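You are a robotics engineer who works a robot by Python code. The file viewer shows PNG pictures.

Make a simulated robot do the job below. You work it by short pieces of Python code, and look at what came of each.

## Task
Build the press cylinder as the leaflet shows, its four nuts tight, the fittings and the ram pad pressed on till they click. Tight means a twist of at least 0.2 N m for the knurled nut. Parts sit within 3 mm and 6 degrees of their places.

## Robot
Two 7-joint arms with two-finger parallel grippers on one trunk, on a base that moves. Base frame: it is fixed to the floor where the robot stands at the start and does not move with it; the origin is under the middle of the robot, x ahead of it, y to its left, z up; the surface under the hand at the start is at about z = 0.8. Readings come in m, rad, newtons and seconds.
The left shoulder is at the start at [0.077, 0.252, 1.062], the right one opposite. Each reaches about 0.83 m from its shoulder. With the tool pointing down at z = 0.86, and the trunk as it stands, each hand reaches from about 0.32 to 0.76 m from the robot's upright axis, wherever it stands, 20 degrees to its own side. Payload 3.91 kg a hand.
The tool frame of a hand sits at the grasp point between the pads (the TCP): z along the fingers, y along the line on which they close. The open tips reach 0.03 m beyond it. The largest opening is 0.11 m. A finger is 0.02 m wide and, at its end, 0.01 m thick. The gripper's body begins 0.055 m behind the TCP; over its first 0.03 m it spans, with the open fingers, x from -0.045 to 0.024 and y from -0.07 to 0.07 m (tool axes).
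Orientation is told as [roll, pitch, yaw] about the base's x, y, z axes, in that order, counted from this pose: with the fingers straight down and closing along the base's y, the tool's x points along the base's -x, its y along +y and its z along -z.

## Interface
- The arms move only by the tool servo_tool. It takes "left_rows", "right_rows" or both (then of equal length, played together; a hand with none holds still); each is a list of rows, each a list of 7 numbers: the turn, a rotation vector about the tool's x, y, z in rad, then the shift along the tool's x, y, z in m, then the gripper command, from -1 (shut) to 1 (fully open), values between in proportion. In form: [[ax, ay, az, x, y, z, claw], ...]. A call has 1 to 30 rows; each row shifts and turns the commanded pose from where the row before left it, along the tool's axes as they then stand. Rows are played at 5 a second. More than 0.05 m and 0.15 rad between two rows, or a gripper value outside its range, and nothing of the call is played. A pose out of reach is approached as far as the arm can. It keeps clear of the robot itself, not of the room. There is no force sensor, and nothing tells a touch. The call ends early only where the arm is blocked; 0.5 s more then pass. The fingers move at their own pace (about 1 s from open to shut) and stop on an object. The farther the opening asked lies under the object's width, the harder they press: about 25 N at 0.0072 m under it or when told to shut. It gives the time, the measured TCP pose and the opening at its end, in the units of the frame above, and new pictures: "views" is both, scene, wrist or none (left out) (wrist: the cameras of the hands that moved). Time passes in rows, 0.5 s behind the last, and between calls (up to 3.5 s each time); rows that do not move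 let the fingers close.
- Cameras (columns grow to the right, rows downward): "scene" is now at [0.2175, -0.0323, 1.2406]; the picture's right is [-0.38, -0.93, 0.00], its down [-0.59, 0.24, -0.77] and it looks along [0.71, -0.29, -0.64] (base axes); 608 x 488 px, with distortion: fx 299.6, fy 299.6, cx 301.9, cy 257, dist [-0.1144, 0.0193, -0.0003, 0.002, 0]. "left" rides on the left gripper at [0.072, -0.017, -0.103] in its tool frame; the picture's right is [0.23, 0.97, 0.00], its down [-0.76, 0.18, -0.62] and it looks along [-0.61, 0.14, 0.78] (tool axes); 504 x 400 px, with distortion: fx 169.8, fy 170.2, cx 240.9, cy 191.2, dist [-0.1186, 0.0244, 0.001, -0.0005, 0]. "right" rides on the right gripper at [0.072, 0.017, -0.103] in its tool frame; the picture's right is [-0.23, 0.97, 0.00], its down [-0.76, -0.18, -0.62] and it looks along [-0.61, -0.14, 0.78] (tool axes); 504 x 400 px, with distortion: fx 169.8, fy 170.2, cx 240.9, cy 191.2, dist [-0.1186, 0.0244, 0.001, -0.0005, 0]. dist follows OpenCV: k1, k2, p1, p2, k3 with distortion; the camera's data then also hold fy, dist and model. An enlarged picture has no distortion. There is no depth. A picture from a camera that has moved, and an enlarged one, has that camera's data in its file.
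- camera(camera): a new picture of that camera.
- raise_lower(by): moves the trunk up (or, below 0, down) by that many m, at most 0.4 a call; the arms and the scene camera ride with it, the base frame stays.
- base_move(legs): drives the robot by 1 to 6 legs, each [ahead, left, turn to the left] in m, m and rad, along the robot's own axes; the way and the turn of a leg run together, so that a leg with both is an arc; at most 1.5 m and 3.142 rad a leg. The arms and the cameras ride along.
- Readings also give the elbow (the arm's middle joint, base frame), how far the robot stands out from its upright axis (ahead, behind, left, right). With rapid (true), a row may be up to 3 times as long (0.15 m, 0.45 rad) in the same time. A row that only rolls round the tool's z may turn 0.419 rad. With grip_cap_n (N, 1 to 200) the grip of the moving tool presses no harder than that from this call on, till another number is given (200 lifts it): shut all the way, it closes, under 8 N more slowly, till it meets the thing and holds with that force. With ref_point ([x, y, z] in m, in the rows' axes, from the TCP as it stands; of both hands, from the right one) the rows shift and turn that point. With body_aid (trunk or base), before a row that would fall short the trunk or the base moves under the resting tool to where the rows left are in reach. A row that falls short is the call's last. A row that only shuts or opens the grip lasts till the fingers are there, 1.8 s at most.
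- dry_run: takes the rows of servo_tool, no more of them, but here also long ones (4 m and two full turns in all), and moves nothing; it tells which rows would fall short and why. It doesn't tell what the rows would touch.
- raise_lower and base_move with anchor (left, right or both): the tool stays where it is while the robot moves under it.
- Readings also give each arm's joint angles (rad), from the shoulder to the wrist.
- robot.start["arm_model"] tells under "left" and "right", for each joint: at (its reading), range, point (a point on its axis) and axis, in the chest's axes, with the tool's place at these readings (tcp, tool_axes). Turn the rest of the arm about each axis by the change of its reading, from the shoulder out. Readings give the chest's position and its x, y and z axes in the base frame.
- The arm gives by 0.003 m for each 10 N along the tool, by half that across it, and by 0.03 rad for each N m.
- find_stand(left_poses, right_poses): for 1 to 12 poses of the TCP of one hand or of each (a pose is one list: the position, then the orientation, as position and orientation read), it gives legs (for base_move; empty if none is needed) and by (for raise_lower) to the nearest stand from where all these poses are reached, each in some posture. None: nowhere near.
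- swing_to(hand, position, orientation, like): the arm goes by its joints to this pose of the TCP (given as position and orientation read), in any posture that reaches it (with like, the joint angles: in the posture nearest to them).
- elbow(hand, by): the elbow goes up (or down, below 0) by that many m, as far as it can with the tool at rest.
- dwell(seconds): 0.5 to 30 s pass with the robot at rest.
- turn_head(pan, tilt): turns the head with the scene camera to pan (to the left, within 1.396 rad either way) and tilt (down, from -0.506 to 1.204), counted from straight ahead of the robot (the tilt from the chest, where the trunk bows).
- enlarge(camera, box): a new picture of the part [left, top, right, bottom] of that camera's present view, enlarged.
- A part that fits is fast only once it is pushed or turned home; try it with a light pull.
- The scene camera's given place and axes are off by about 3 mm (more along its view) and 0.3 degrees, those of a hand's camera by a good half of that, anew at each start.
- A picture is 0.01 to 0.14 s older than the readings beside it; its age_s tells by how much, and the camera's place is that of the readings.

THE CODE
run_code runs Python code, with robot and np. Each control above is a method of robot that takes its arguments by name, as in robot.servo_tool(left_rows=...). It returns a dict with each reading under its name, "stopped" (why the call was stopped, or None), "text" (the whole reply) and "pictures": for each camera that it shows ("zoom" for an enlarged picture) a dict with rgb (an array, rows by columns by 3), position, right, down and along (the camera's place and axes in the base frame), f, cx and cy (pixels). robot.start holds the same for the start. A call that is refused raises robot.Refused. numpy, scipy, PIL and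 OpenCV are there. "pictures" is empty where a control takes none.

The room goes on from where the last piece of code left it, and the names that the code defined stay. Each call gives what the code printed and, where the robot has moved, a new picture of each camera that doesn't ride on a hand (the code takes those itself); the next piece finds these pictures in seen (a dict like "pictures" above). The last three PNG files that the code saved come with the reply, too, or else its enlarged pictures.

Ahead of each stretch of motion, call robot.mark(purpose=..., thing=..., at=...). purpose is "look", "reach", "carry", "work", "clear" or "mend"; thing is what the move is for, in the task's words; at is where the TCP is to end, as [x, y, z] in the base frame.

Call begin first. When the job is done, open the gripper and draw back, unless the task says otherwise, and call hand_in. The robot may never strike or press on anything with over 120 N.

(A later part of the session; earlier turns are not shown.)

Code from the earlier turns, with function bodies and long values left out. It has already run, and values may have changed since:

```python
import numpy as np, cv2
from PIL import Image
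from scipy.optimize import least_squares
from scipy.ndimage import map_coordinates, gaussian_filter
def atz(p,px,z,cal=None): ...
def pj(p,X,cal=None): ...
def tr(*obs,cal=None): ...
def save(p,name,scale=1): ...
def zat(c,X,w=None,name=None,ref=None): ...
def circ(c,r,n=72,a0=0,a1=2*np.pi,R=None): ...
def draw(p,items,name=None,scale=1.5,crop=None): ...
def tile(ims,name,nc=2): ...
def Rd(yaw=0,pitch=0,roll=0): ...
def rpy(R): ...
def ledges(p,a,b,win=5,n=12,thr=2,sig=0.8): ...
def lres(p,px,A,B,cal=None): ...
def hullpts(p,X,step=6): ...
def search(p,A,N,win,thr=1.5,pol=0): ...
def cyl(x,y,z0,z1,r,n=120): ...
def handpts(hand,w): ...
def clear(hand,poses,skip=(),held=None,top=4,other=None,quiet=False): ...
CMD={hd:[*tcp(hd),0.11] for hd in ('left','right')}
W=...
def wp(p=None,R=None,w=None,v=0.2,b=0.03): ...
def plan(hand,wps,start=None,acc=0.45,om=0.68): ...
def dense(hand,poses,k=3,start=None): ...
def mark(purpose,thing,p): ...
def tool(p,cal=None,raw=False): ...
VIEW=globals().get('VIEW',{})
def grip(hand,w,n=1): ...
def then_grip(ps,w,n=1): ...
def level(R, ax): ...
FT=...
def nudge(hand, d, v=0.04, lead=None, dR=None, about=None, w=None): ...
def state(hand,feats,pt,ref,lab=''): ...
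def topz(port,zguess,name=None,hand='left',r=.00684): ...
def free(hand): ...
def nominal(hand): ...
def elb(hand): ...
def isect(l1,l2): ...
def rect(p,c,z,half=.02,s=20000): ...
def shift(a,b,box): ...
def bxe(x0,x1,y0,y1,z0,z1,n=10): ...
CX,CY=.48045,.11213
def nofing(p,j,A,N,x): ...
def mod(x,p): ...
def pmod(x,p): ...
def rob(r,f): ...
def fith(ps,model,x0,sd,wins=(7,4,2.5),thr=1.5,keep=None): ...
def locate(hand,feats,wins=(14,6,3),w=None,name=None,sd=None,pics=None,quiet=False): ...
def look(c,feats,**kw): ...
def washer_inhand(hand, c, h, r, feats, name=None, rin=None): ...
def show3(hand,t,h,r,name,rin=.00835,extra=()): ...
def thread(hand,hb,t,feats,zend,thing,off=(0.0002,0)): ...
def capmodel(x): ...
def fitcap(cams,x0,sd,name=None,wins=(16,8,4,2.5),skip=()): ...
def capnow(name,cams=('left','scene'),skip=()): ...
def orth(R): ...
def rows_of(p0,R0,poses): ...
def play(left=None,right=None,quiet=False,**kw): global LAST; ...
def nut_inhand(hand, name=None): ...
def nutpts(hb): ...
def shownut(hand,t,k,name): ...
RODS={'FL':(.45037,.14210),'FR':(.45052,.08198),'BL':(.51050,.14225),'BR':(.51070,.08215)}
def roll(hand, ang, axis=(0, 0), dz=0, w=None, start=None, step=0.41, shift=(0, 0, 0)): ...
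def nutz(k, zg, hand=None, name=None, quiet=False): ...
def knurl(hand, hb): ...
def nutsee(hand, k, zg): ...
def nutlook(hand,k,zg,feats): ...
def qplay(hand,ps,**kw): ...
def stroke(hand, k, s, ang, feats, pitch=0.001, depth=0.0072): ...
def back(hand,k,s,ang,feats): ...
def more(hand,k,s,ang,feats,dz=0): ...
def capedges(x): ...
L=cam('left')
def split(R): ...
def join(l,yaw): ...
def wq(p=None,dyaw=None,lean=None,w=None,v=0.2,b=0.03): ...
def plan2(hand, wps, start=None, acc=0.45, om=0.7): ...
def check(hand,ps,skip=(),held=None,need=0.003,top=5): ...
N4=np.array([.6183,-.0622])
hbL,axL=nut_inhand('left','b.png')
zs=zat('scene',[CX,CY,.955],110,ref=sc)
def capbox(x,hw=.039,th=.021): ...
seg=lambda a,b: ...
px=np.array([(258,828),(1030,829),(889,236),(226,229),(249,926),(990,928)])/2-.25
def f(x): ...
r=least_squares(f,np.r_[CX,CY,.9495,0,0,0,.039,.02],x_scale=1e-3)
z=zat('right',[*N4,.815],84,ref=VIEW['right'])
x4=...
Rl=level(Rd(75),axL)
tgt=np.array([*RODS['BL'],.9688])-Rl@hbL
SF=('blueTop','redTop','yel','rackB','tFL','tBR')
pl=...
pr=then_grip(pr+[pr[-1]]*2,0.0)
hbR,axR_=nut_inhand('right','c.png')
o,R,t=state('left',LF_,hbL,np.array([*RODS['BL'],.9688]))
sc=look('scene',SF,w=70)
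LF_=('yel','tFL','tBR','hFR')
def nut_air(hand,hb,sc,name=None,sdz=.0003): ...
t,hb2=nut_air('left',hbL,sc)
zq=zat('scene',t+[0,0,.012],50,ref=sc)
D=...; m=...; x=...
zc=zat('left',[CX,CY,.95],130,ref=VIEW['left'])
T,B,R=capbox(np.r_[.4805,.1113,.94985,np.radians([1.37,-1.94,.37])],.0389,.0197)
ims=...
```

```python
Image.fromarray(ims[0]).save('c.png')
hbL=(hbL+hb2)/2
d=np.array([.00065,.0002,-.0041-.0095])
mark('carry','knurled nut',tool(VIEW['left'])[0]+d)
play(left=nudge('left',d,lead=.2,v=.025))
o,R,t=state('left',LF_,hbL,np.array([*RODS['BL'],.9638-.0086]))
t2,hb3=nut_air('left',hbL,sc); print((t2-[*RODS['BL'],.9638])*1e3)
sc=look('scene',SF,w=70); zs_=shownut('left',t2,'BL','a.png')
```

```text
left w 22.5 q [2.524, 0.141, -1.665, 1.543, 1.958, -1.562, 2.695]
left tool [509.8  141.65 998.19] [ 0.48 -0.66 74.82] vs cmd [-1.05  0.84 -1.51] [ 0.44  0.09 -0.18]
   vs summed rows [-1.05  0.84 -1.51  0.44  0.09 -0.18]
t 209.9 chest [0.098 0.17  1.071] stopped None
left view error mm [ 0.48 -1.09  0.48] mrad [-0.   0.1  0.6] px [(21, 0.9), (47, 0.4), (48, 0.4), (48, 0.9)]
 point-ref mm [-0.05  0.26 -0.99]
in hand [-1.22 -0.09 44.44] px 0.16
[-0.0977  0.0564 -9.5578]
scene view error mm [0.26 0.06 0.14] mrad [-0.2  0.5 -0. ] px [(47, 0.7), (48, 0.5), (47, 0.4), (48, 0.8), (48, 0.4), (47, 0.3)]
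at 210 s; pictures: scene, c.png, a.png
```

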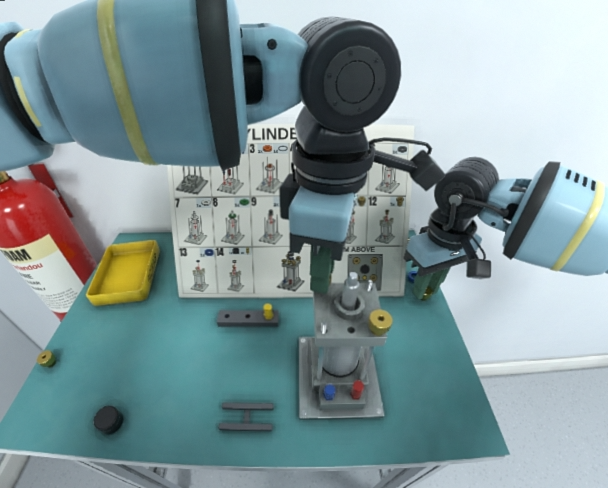

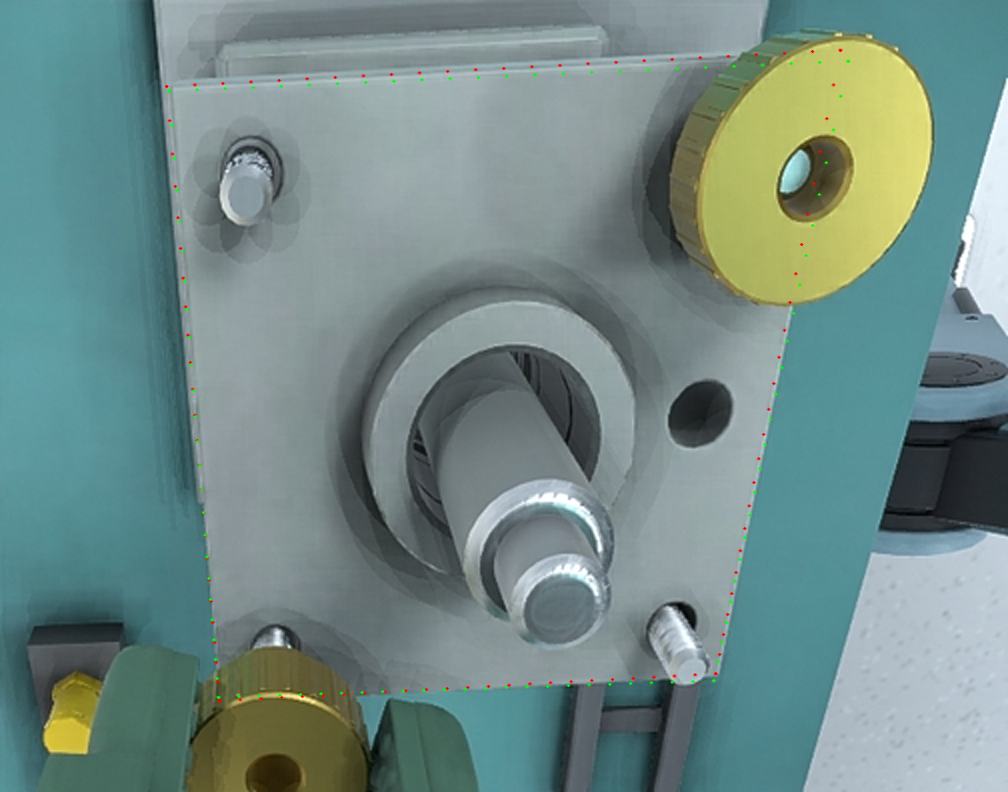

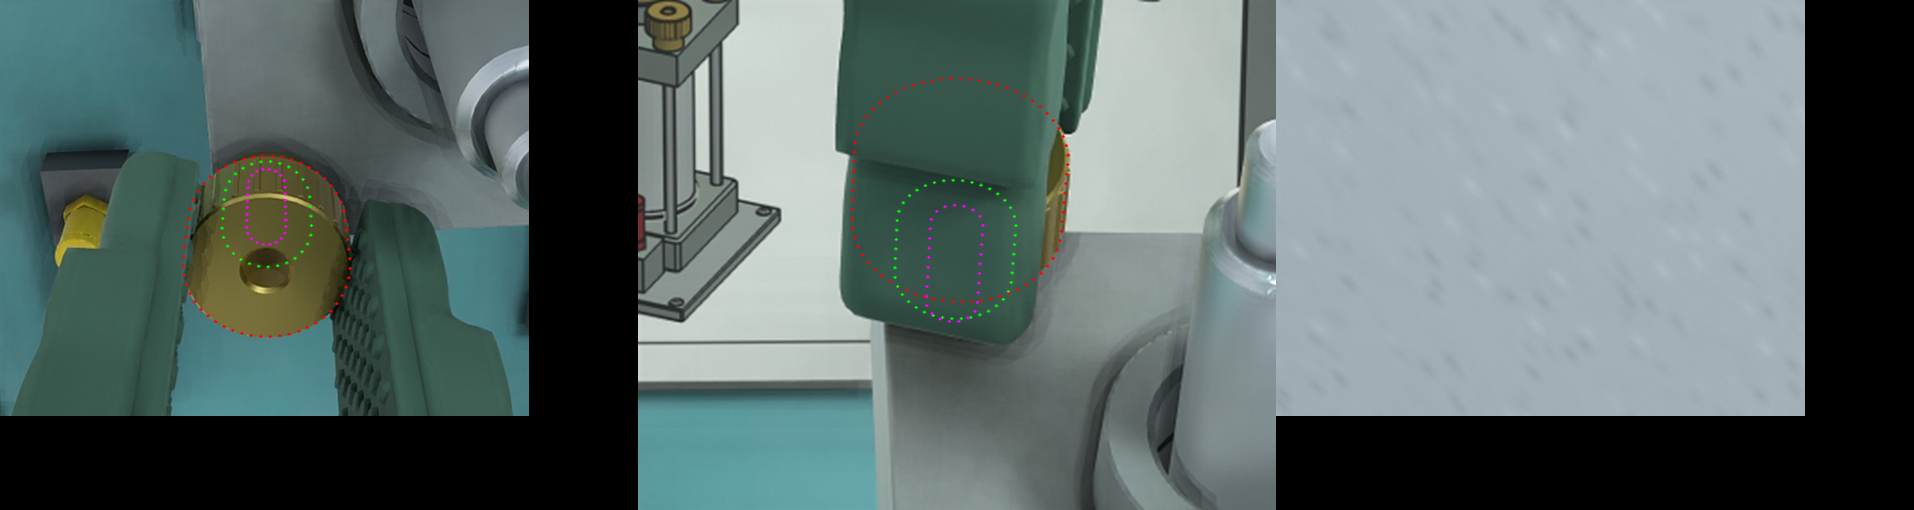

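```python
LF2=('yel','rackB','tFL','tBR','hFR','blueTop','redTop')
sL=nutlook('left','BL',t2[2]+.0208,LF_)
ps=roll('left',5.55,axis=hb3[:2],dz=-.0013)
print(check('left',ps,skip=('rodBL',),need=.0015))
mark('work','knurled nut',sL['tool']+[0,0,-.0013]); qplay('left',ps)
sL=nutlook('left','BL',sL['ztop']-.001,LF2)
locate('left',[FT[k] for k in LF2],name='b.png')
draw(sL['pic'],[hullpts(sL['pic'],cyl(sL['x'][0],sL['x'][1],sL['x'][2]-.0116,sL['x'][2]-.0003,.01196))[0]],'a.png',1.5)
save(VIEW['left'],'c.png',2)
```

```text
BL: nut 4.82 mm over its seat, knurl phase 5.3 (0.4), tool off rod [-0.4  -1.35], tips 6.4 under its top at z 968.7, yaw 74.9 lag -0.14, w 22.5, j7 2.695, px 0.13
left clearance: capboss/finger@10 13.5, piston/finger@11 16.2, cap/finger@44 18.6, stub/finger@12 19.2, barrel/finger@44 40.6
15 rows; every row is in reach
True
BL: nut 4.10 mm over its seat, knurl phase 4.7 (0.9), tool off rod [ 0.58 -1.15], tips 6.6 under its top at z 967.8, yaw 117.2 lag 0.17, w 22.4, j7 -2.791, px 0.18
left view error mm [-0.6  -1.17 -0.07] mrad [-0.   0.8  1.1] px [(47, 0.4), (48, 0.5), (43, 0.4), (46, 0.6), (48, 1.4), (14, 1.8), (18, 1.6)]
at 213 s; pictures: scene, b.png, a.png, c.png
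```

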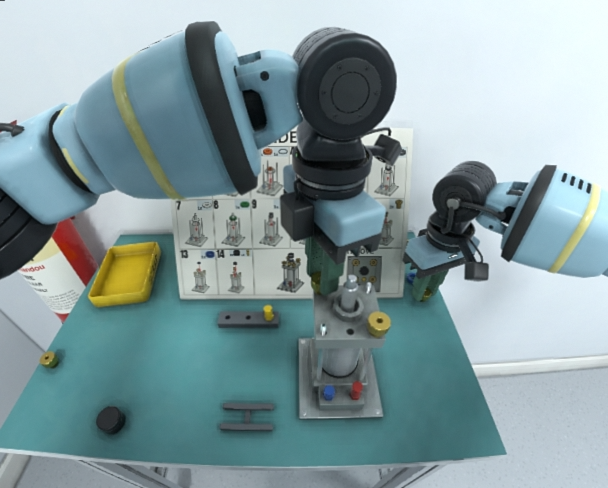

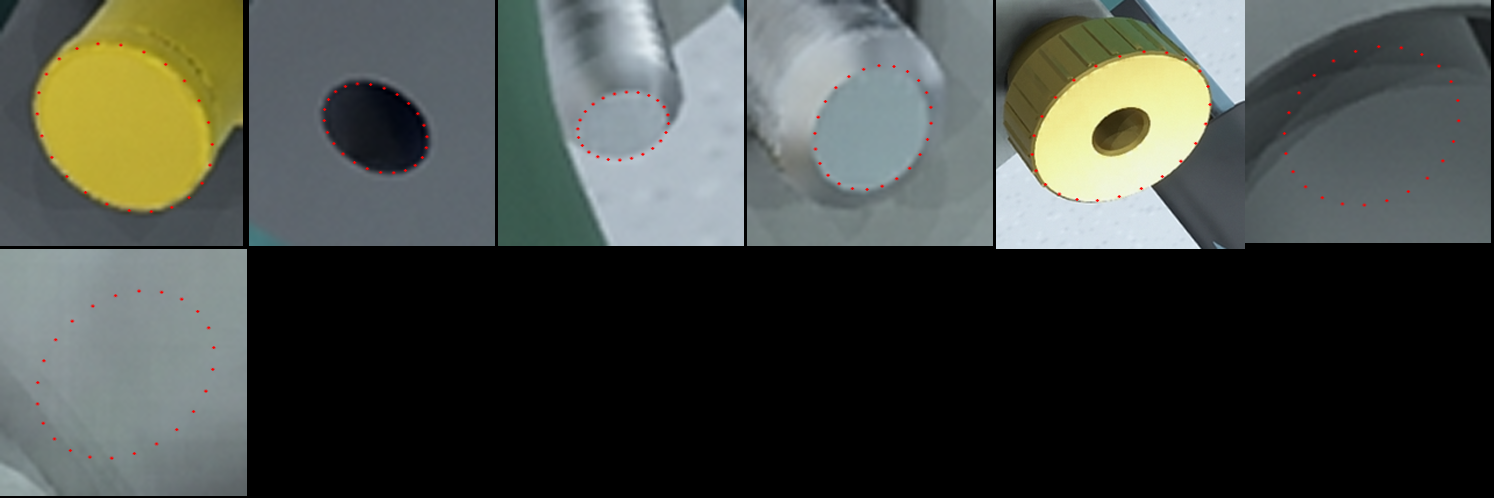

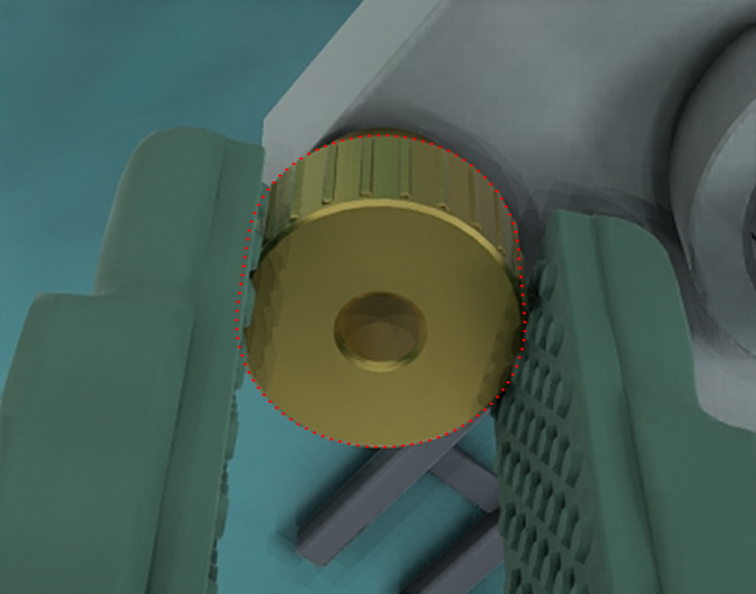

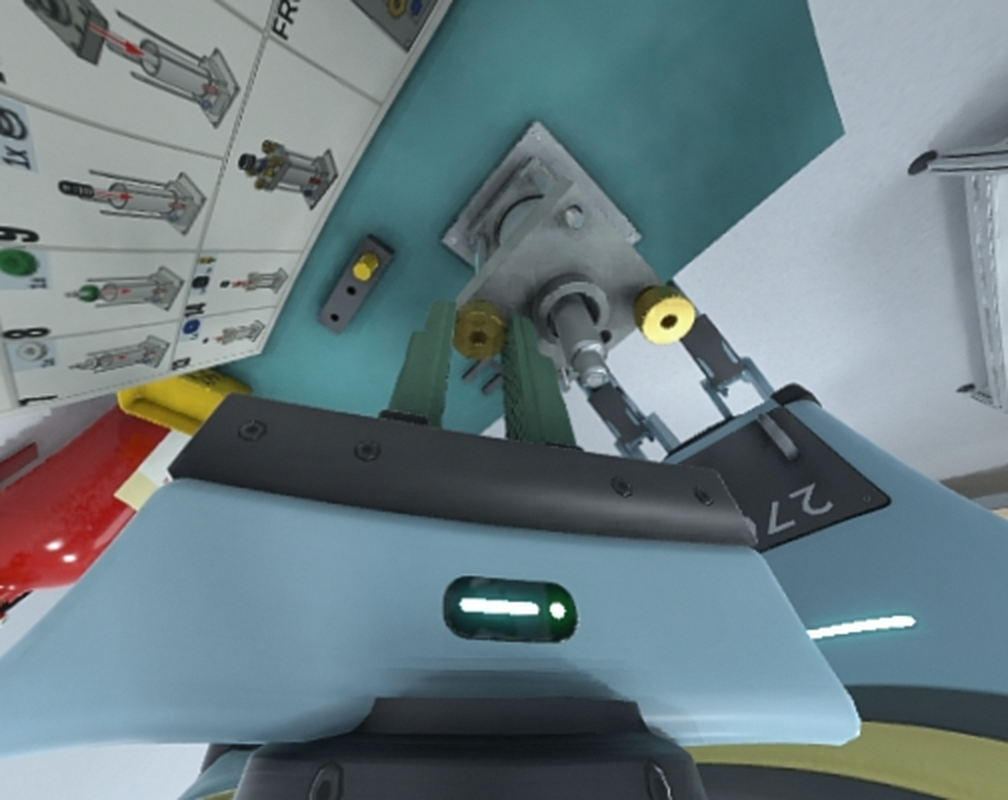

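```python
code='''
def stroke(hand,k,s,ang,feats,pitch=.001,depth=.0072,zmin=.964,adv=None):
    o=s['tool']
    if adv is None: adv=min(max(s['h'],0)*1e-3,pitch*ang/2/np.pi)
    zt=max(s['ztop']-depth,zmin+adv)+.03
    p,R,w=CMD[hand]; p1=p+np.array([-s['off'][0],-s['off'][1],zt-o[2]])*[.8,.8,1]
    ps=[(p1,R,w),(p1,R,0.0)] if np.linalg.norm(p1-p)>.0008 else [(p,R,0.0)]
    ps+=roll(hand,ang,dz=-adv,start=ps[-1])
    mark('work','knurled nut',o+[0,0,zt-o[2]-adv]); qplay(hand,ps)
    return nutlook(hand,k,s['ztop']-adv,feats)
def back(hand,k,s,ang,feats,shift=(0,0,0)):
    ps=grip(hand,0.0305); ps+=roll(hand,-ang,start=ps[-1],shift=shift)
    mark('work','knurled nut',s['tool']); qplay(hand,ps)
    return nutlook(hand,k,s['ztop'],feats)
'''
exec(code); open('lib.py','a').write(code)
LF2=('yel','rackB','tFL','tBR','hFR')
for i in range(2):
    sL=back('left','BL',sL,5.55,LF2,shift=(-.8*sL['off'][0]*(i==0),-.8*sL['off'][1]*(i==0),0))
    assert np.linalg.norm(sL['off'])<.002 and abs(sL['px'])<1
    h0=sL['h']; sL=stroke('left','BL',sL,5.55,LF2)
    if h0-sL['h']<.3: break
sc=look('scene',('blueTop','redTop','yel','rackB'),w=70); save(zat('scene',[CX,CY,.96],110,ref=sc),'a.png',1.6)
save(zat('left',[CX+.01,CY+.01,.955],150,ref=VIEW['left']),'b.png',1.8)
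```

```text
BL: nut 4.08 mm over its seat, knurl phase -4.7 (0.3), tool off rod [ 0.58 -0.58], tips 6.9 under its top at z 967.5, yaw 75.2 lag 0.21, w 30.7, j7 2.611, px 0.15
BL: nut 3.27 mm over its seat, knurl phase 1.3 (0.6), tool off rod [ 0.07 -0.2 ], tips 6.9 under its top at z 966.7, yaw 117.6 lag 0.56, w 23.1, j7 -2.784, px 0.22
BL: nut 3.34 mm over its seat, knurl phase 7.1 (0.1), tool off rod [ 0.87 -0.47], tips 6.8 under its top at z 966.8, yaw 75.1 lag 0.14, w 31.0, j7 2.621, px 0.20
BL: nut 2.53 mm over its seat, knurl phase 7.2 (0.8), tool off rod [-0.05 -0.18], tips 7.9 under its top at z 965.0, yaw 117.2 lag 0.21, w 22.6, j7 -2.784, px 0.29
scene view error mm [ 0.08 -0.04  0.01] mrad [-0.2  0.1  0.2] px [(47, 0.7), (48, 0.5), (47, 0.2), (48, 0.8)]
at 229 s; pictures: scene, a.png, b.png
```

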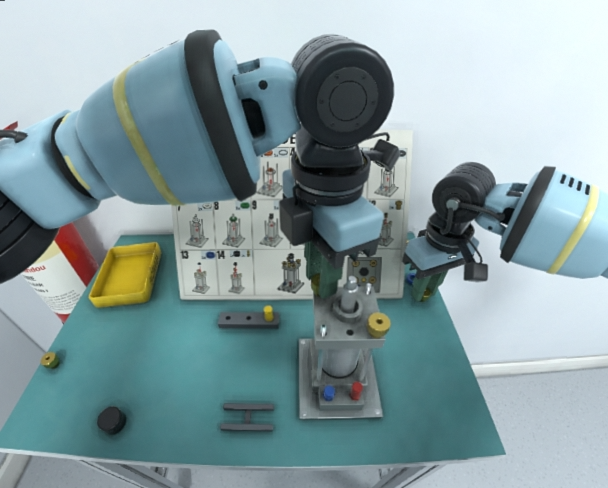

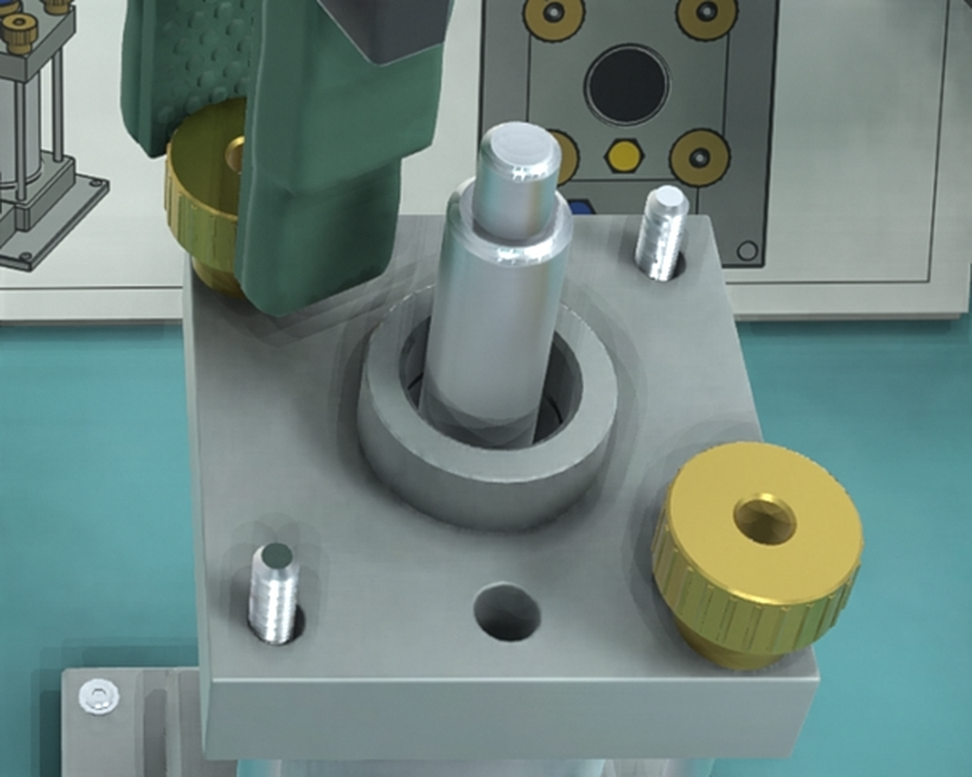

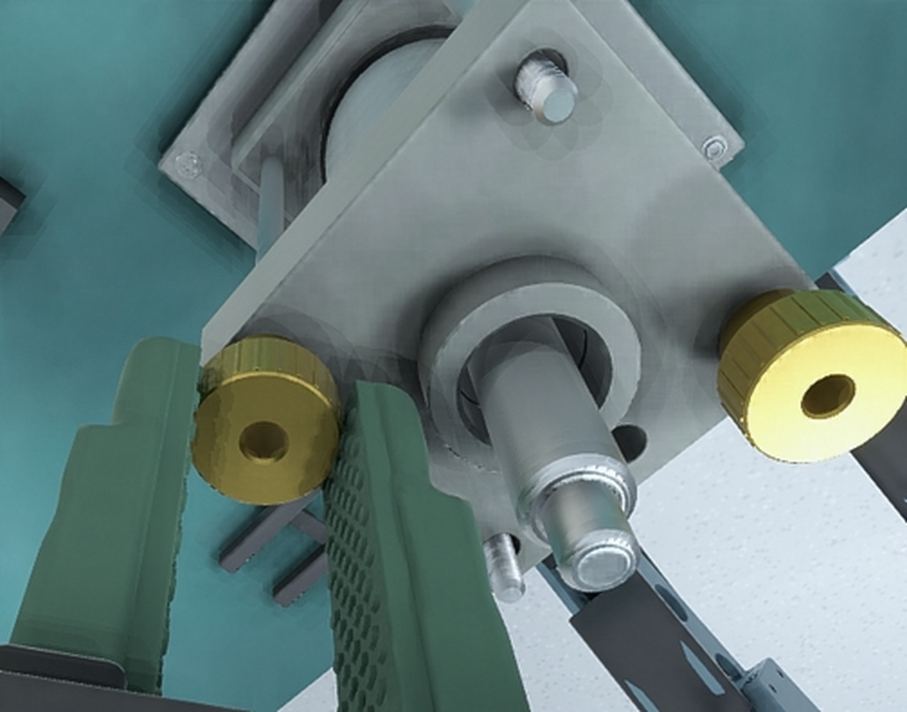

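```python
code='''
def capfit2(cams,x0,name=None,wins=(7,4,2.5),quiet=False):
    ps=[zat(c,[CX,CY,.948],120 if c=='scene' else 170,ref=VIEW[c]) for c in cams]; x=np.array(x0,float)
    def geo(x):
        T,B,R=capbox(x,.0389,.0197)
        return [(T[i],T[(i+1)%4]) for i in range(4)],[(x[:3]+R@[0,0,.0117],.0169),(x[:3]+R@[0,0,.0117],.0114),(x[:3]+R@[-.029,0,0],.0043)],R
    for w in wins:
        Ls,Cs,R=geo(x); DL=[(p,i,ledges(p,a+(b-a)*.03,b+(a-b)*.03,w,30,thr=2.5)) for p in ps for i,(a,b) in enumerate(Ls)]
        DC=[]
        for p in ps:
            for j,(q,r) in enumerate(Cs):
                a,n=hullpts(p,circ(q,r,90,R=R),12); DC.append((p,j,*search(p,a,n,w,2.5)))
        def data(y):
            Ls,Cs,R=geo(y)
            return np.concatenate([lres(p,e,*Ls[i]) for p,i,e in DL if len(e)]+[(e*n).sum(1)-(pj(p,circ(Cs[j][0],Cs[j][1],120,R=R))@n.T).max(0) for p,j,e,n in DC if len(e)])
        x=least_squares(lambda y:np.r_[rob(data(y),max(.6,w/5))*.4,(y-np.r_[CX,CY,.9497,0,0,0])/np.r_[.0006,.0006,.0005,.03,.03,.02]],x,x_scale=1e-3).x
    Ls,Cs,R=geo(x)
    if not quiet: print('cap centre',np.round((x[:3]-[CX,CY,0])*1e3,2),'tilt deg',np.round(np.degrees(x[3:]),2),'px',round(float(np.median(np.abs(data(x)))),2),'top at rods',{k:round((x[:3]+R@np.r_[np.array(RODS[k])-[CX,CY],0])[2]*1e3,2) for k in RODS})
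    if name: tile([draw(p,[np.concatenate([np.linspace(a,b,25) for a,b in Ls]),np.concatenate([circ(q,r,30,R=R) for q,r in Cs])],scale=1.55) for p in ps],name,2)
    return x
'''
exec(code); open('lib.py','a').write(code)
xc=capfit2(['scene','left'],np.r_[.4805,.1113,.94985,np.radians([1.37,-1.94,.37])],'a.png')
sL=back('left','BL',sL,5.55,LF2)
assert np.linalg.norm(sL['off'])<.002 and abs(sL['px'])<1
sL=stroke('left','BL',sL,5.55,LF2)
sc=look('scene',('blueTop','redTop','yel','rackB'),w=70)
xc=capfit2(['scene','left'],xc,'b.png')
```

```text
cap centre [ -0.1   -0.62 949.61] tilt deg [ 0.51 -0.8   0.31] px 0.47 top at rods {'FL': np.float64(949.46), 'FR': np.float64(948.93), 'BL': np.float64(950.3), 'BR': np.float64(949.77)}
BL: nut 2.46 mm over its seat, knurl phase -5.0 (0.7), tool off rod [-1.17 -0.3 ], tips 9.1 under its top at z 963.6, yaw 75.0 lag -0.03, w 30.7, j7 2.63, px 0.14
BL: nut 1.65 mm over its seat, knurl phase 5.4 (0.8), tool off rod [ 0.27 -0.78], tips 6.5 under its top at z 965.5, yaw 117.0 lag -0.02, w 22.7, j7 -2.793, px 0.34
scene view error mm [ 0.15 -0.   -0.1 ] mrad [-0.2  0.1  0.1] px [(47, 0.8), (48, 0.4), (46, 0.2), (48, 0.8)]
cap centre [ -0.04  -0.58 949.38] tilt deg [ 0.18 -0.43  0.29] px 0.5 top at rods {'FL': np.float64(949.24), 'FR': np.float64(949.06), 'BL': np.float64(949.7), 'BR': np.float64(949.51)}
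at 237 s; pictures: scene, a.png, b.png
```

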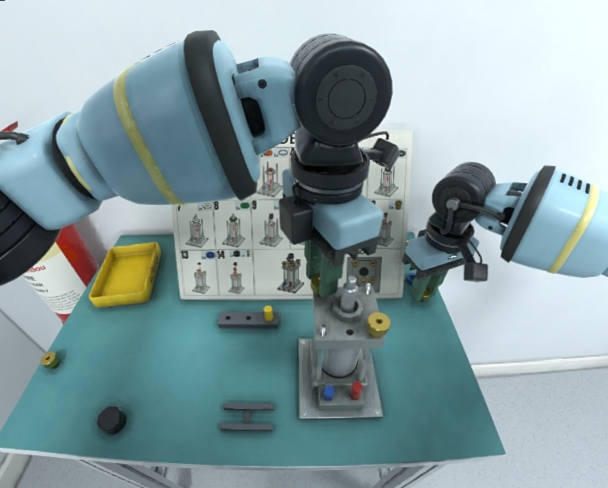

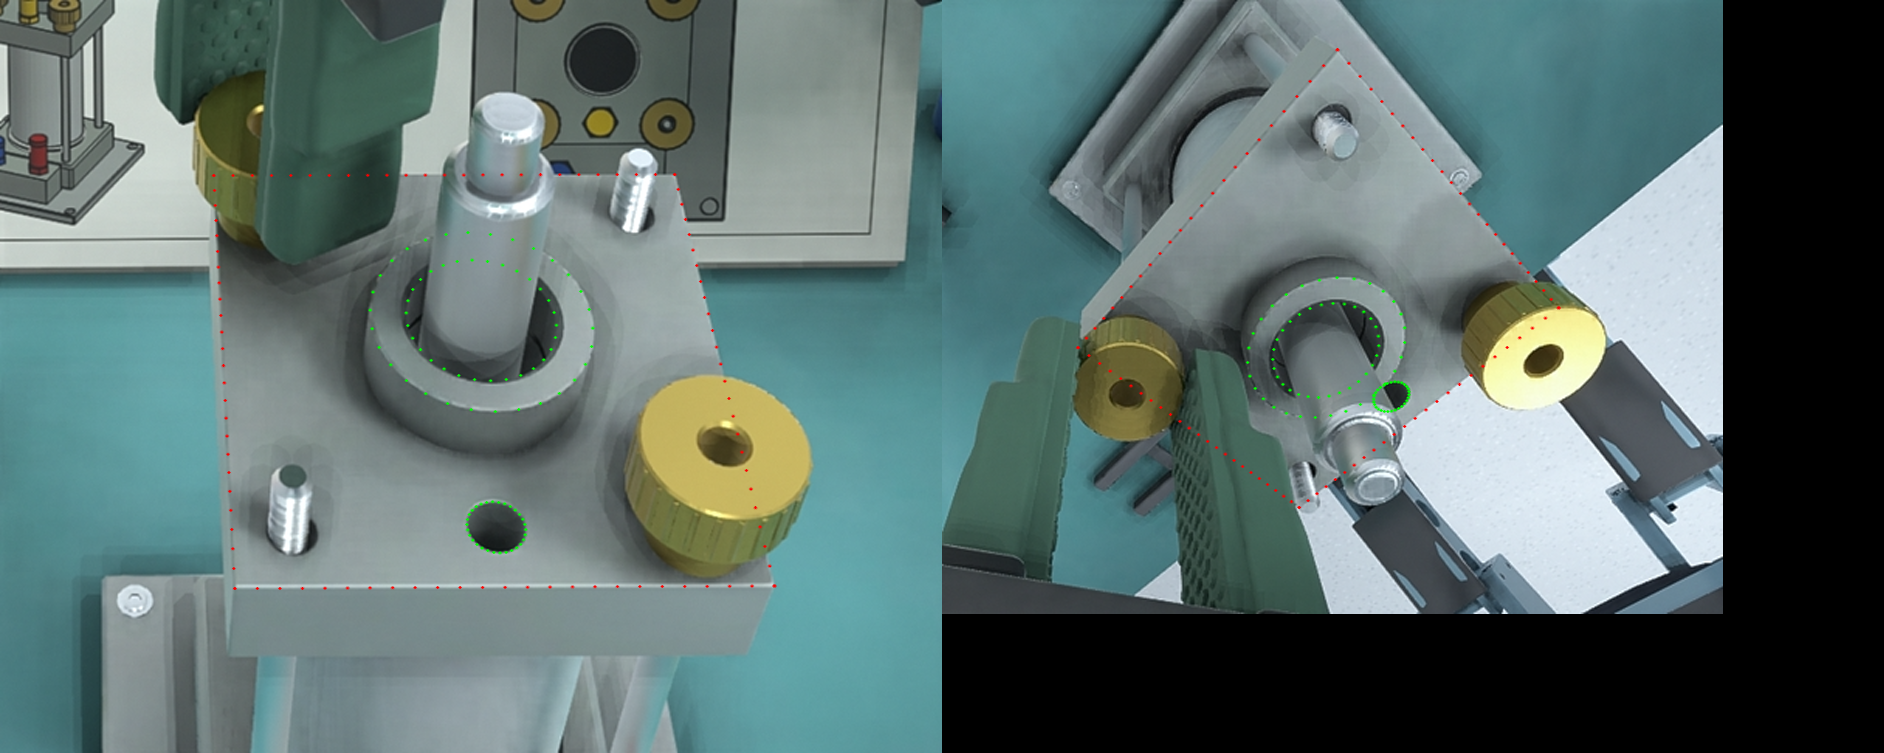

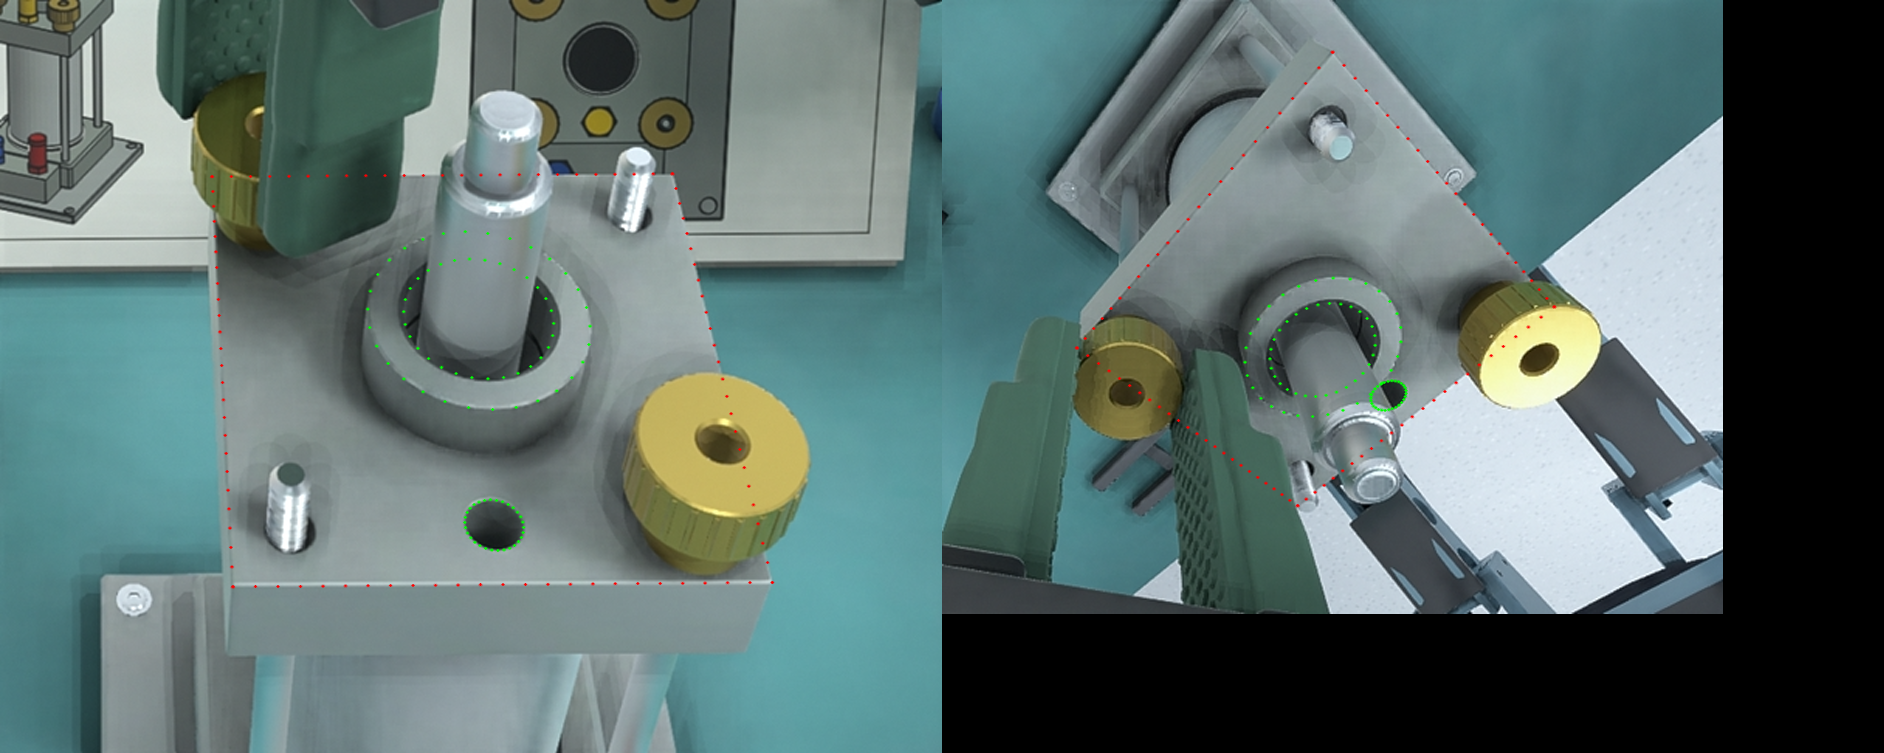

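```python
def nutscene(k,zg,keep=None,name=None):
    z=zat('scene',[*RODS[k],zg-.008],50,ref=VIEW['scene'])
    x,D,m=fith([z],lambda x,p:[cyl(x[0],x[1],x[2]-.0116,x[2]-.0003,.01196)],[*RODS[k],zg],[.0001,.0002,.002],wins=(14,7,3,2),keep=keep)
    print(k,'scene: h',round((x[2]-.9703)*1e3,2),'off',np.round((x[:2]-RODS[k])*1e3,2),'px',round(m,2))
    return draw(z,[hullpts(z,cyl(x[0],x[1],x[2]-.0116,x[2]-.0003,.01196),9)[0],circ([x[0],x[1],x[2]-.0003],.0118,50),circ([x[0],x[1],x[2]-.0208],.0075,40)],scale=1.5)
a=nutscene('FR',.9703); b=nutscene('BL',.9715,keep=lambda p,j,A,N,x:N[:,0]<-0.15)
tile([a,b],'a.png',2)
z=zat('left',[*RODS['FR'],.96],70,ref=VIEW['left']); save(z,'b.png',2)
```

```text
FR scene: h 0.62 off [-0.03 -0.19] px 0.36
BL scene: h 1.52 off [0.   0.05] px 0.28
at 237 s; pictures: a.png, b.png
```

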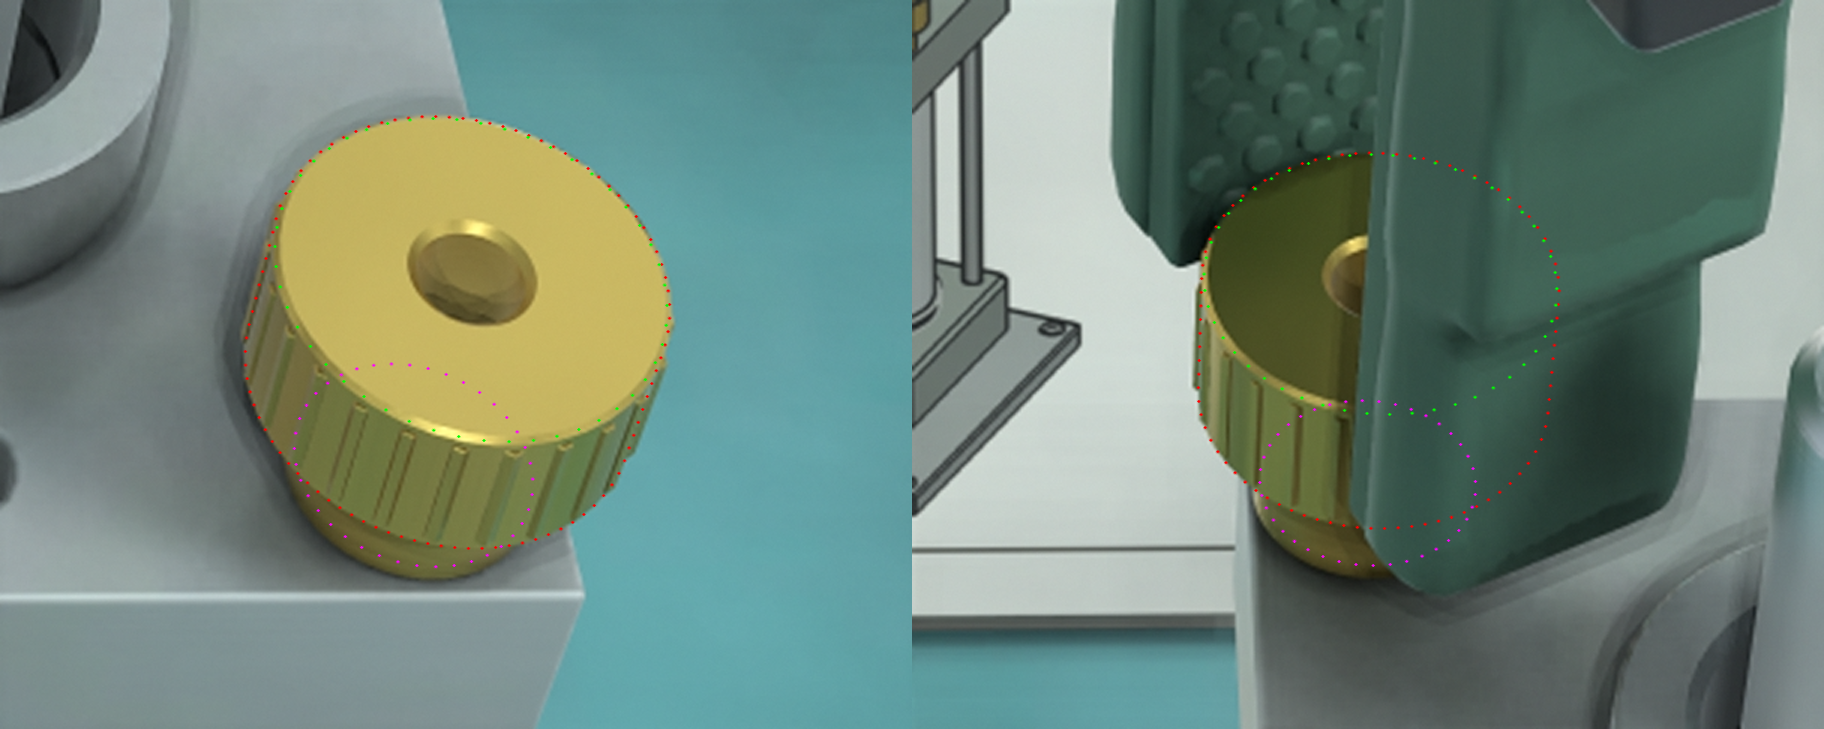

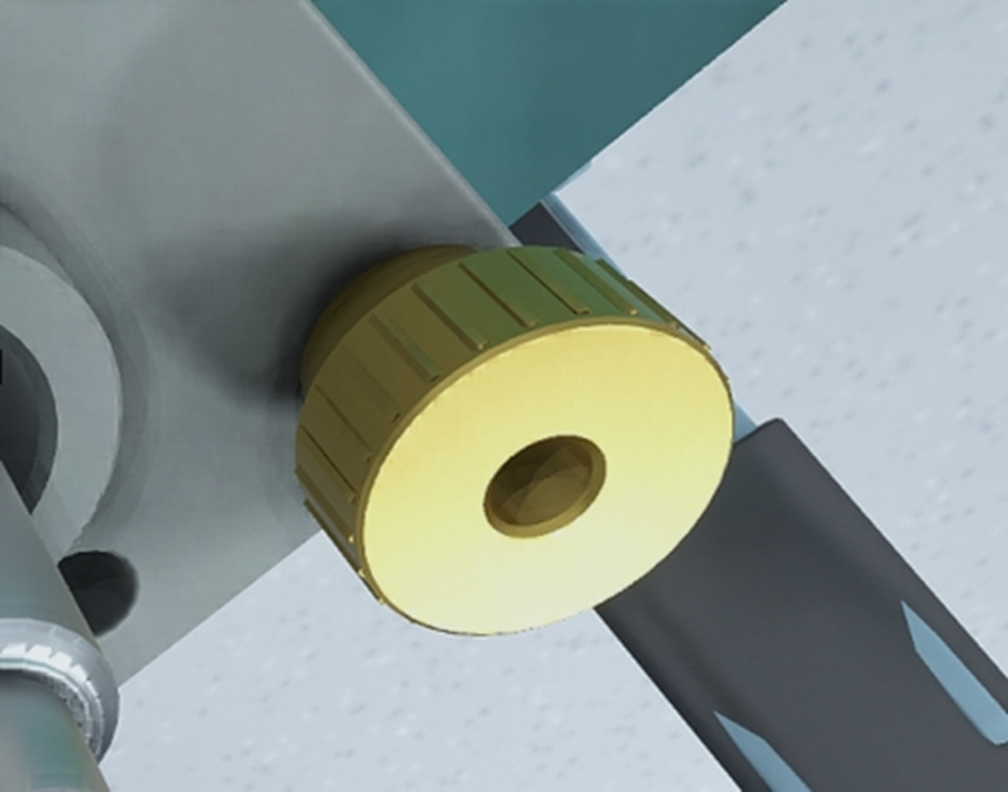

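```python
code='''
def phase(s):
    im=s['im'].astype(float).mean(2); n=im.shape[1]; a=np.linspace(-42,42,n)
    g=im.mean(0); g=g/gaussian_filter(g,60); e=np.abs(gaussian_filter(g,3,order=1)); e=e-gaussian_filter(e,60)
    F=(e*np.hanning(n)*np.exp(-1j*2*np.pi*a/15)).sum()
    return round(float(-np.angle(F)/2/np.pi*15),1),round(float(abs(F)/np.abs(e*np.hanning(n)).sum()),2)
def strips(ss,name):
    ims=[]
    for s in ss:
        g=s['im'].astype(float); g=g/gaussian_filter(g.mean(2),(40,60))[...,None]*110; ims.append(np.clip(g,0,255).astype(np.uint8))
    tile(ims,name,1); print('phases',[phase(s) for s in ss])
'''
exec(code); open('lib.py','a').write(code)
s0=sL; s1=back('left','BL',sL,5.55,LF2)
assert np.linalg.norm(s1['off'])<.002 and abs(s1['px'])<1
sL=stroke('left','BL',s1,5.55,LF2,adv=.0008,zmin=.9638)
strips([s0,s1,sL],'a.png')
sc=look('scene',('blueTop','redTop','yel','rackB'),w=70)
xc=capfit2(['scene','left'],xc)
a=nutscene('FR',.9709); b=nutscene('BL',.971,keep=lambda p,j,A,N,x:N[:,0]<-0.15); tile([a,b],'b.png',2)
```

```text
BL: nut 1.82 mm over its seat, knurl phase -4.3 (0.3), tool off rod [1.53 0.4 ], tips 6.4 under its top at z 965.7, yaw 75.4 lag 0.37, w 30.5, j7 2.627, px 0.15
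BL: nut 1.53 mm over its seat, knurl phase 5.4 (0.8), tool off rod [-0.98  1.26], tips 8.8 under its top at z 963.0, yaw 117.3 lag 0.32, w 22.8, j7 -2.779, px 0.39
phases [(-3.7, 0.48), (-2.5, 0.55), (-3.8, 0.47)]
scene view error mm [ 0.14 -0.04 -0.02] mrad [-0.3  0.   0.2] px [(47, 0.7), (48, 0.4), (46, 0.2), (48, 0.8)]
cap centre [ -0.01  -0.43 949.44] tilt deg [ 0.16 -0.47  0.16] px 0.61 top at rods {'FL': np.float64(949.28), 'FR': np.float64(949.11), 'BL': np.float64(949.77), 'BR': np.float64(949.6)}
FR scene: h 0.73 off [-0.03 -0.2 ] px 0.37
BL scene: h 1.37 off [0.   0.03] px 0.32
at 245 s; pictures: scene, a.png, b.png
```

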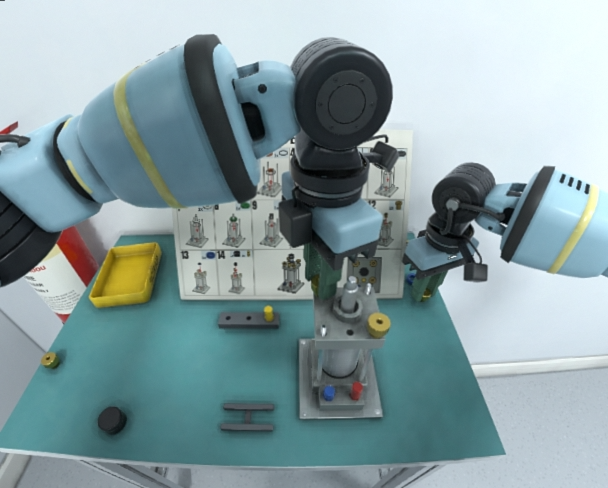

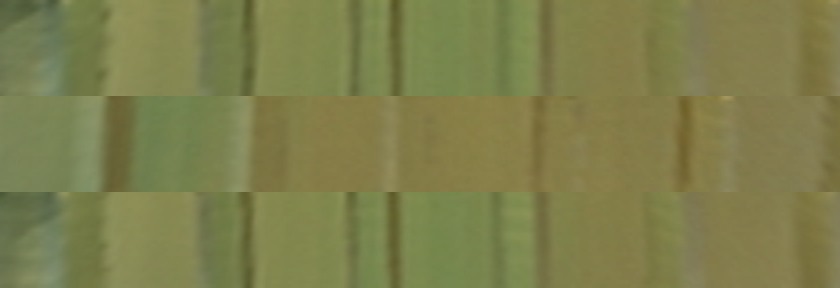

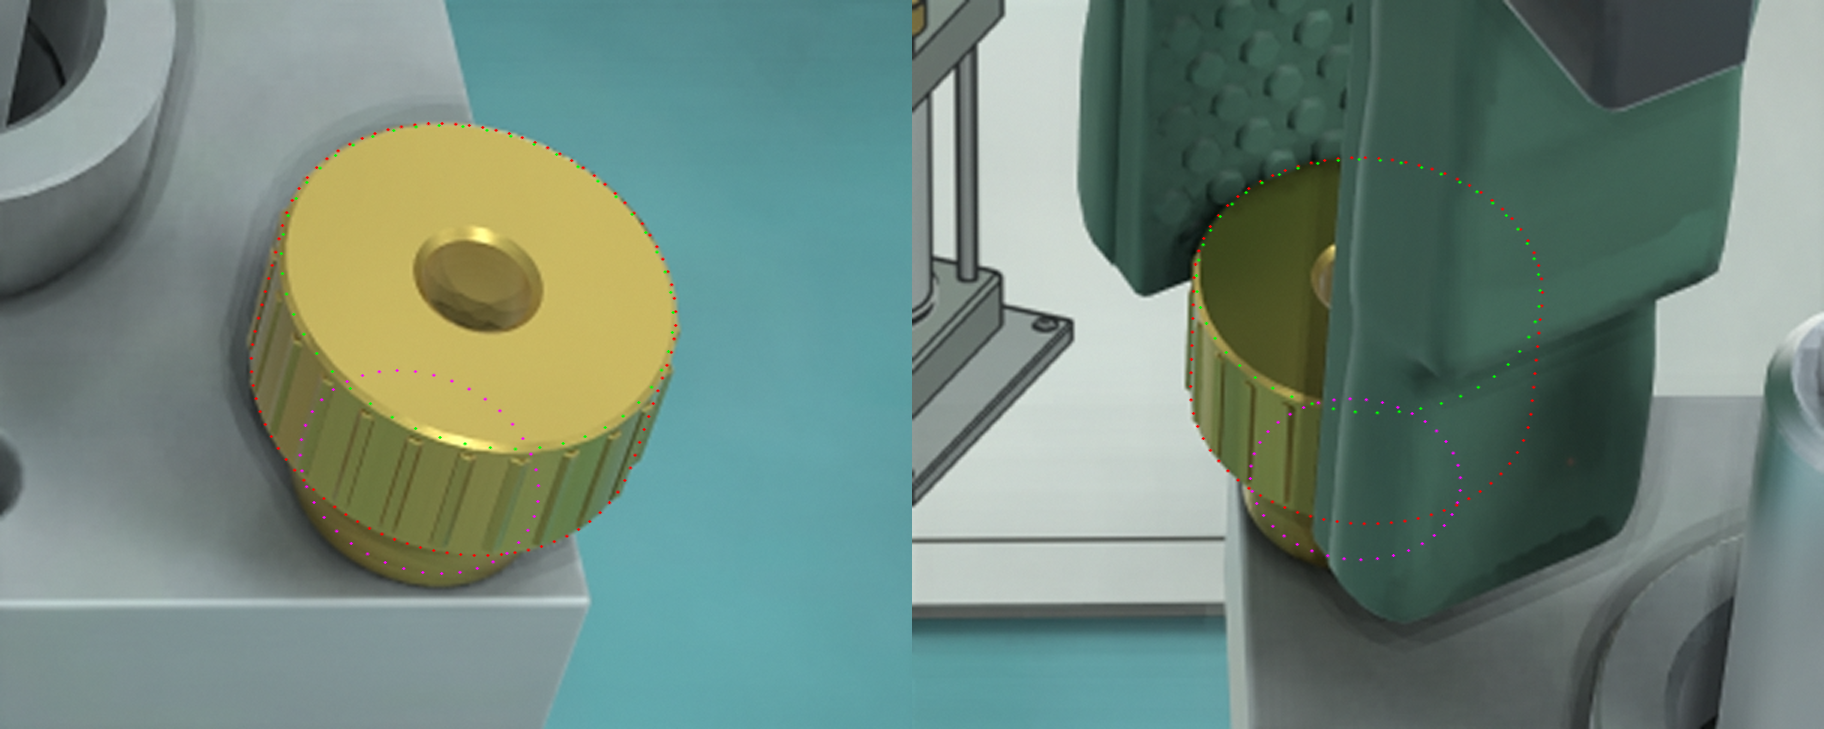

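```python
code='''
from scipy.spatial import cKDTree
def apart(pl,pr,wl=None,wr=None):
    pl=dense('left',pl,2) if pl else [CMD['left']]; pr=dense('right',pr,2) if pr else [CMD['right']]; best=(9,0)
    for i in range(max(len(pl),len(pr))):
        a=pl[min(i,len(pl)-1)];b=pr[min(i,len(pr)-1)]
        A=a[0]+np.concatenate(list(handpts('left',max(a[2],.024)).values()))[::7]@a[1].T; B=b[0]+np.concatenate(list(handpts('right',max(b[2],.024)).values()))[::7]@b[1].T
        d=cKDTree(A).query(B)[0].min()
        if d<best[0]: best=(d,i/2)
    print('hands at least',round(best[0]*1e3),'mm apart, row',best[1]); return best[0]
'''
exec(code); open('lib.py','a').write(code)
FT['hFR']=(np.array([*RODS['FR'],.9708]),.0118,0); FT['hBL']=(np.array([*RODS['BL'],.9714]),.0118,0)
W['nutBL']=('c',*RODS['BL'],.959,.972,.012)
print('extinguisher',tr((L,437,300),(sc,2,180)),tr((L,400,215),(sc,28,250)))
z=zat('scene',[.475,.5806,.815],60,ref=sc)
x1,D,m=fith([z],lambda x,p:[cyl(x[0],x[1],x[2]+.0092,x[2]+.0205,.01196)],[.475,.5806,.8002],[.003,.003,.0002],wins=(16,8,4,2.5)); print(x1,m)
zl=None
p0=CMD['left'][0].copy(); st=(p0,CMD['left'][1],.0305)
pa=[st]+plan2('left',[wq(p0+[0,0,.022],v=.08,b=.008),wq(p0+[0,.05,.033],dyaw=30)],start=st)
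print(check('left',pa,skip=('nutBL','rodBL','capboss'),need=.002))
N1=x1[:2]
pl=plan2('left',[wq([.48,.50,1.0],dyaw=140,w=.034,b=.08),wq([*N1,.905],dyaw=180,lean=[0,0])],start=pa[-1])
print(check('left',pa+pl,skip=('nutBL','rodBL','capboss'),need=.002),len(pl))
W.pop('nut4',None); FT.pop('nut4',None)
Rr_=level(Rd(52),axR_); tgt=np.array([*RODS['BR'],.9695])-Rr_@hbR; print(tgt,rpy(Rr_))
q0=CMD['right'][0]
pr=plan('right',[wp(q0+[0,0,.03],v=.12,b=.015),wp([.56,-.05,1.03],Rd(40),b=.06),wp(tgt+[0,-.012,.018],Rr_,b=.02),wp(tgt,v=.06)])
print(check('right',pr,held=(.0229,nutpts(hbR)),skip=(('table','held'),)))
apart(pl,pr)
```

```text
extinguisher (array([0.7217, 0.7255, 1.0138]), array([0.14, 0.14])) (array([0.7655, 0.8427, 0.797 ]), array([3.69, 3.69]))
[0.475  0.5809 0.8002] 0.13575978184195492
left clearance: piston/finger@2 2.3, stub/finger@2 5.3, cap/finger@0 15.9, rodFL/finger@2 29.7, barrel/finger@1 37.8
8 rows; every row is in reach
True
left clearance: piston/finger@2 2.3, stub/finger@2 5.3, cap/finger@0 15.9, rodFL/finger@2 29.7, barrel/finger@1 37.8
32 rows; every row is in reach
True 24
[0.511  0.0827 1.0114] [ 0.    0.18 52.  ]
right clearance: rodBR/held@35 6.5, stub/finger@35 10.7, leaflet/finger@0 10.8, piston/finger@35 12.6, table/finger@0 17.3
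12 rows; right hand would fall short: row 10, 11, 12 (row 10: the arm would meet the other arm; short by 0.009 m and 0.017 rad; the last pose is in reach with the trunk moved by -0.15 m; with body_aid the robot looks for a place from which the rows are in reach)
False
hands at least 106 mm apart, row 0.0
at 245 s; pictures: scene, 1358_zoom.png
```

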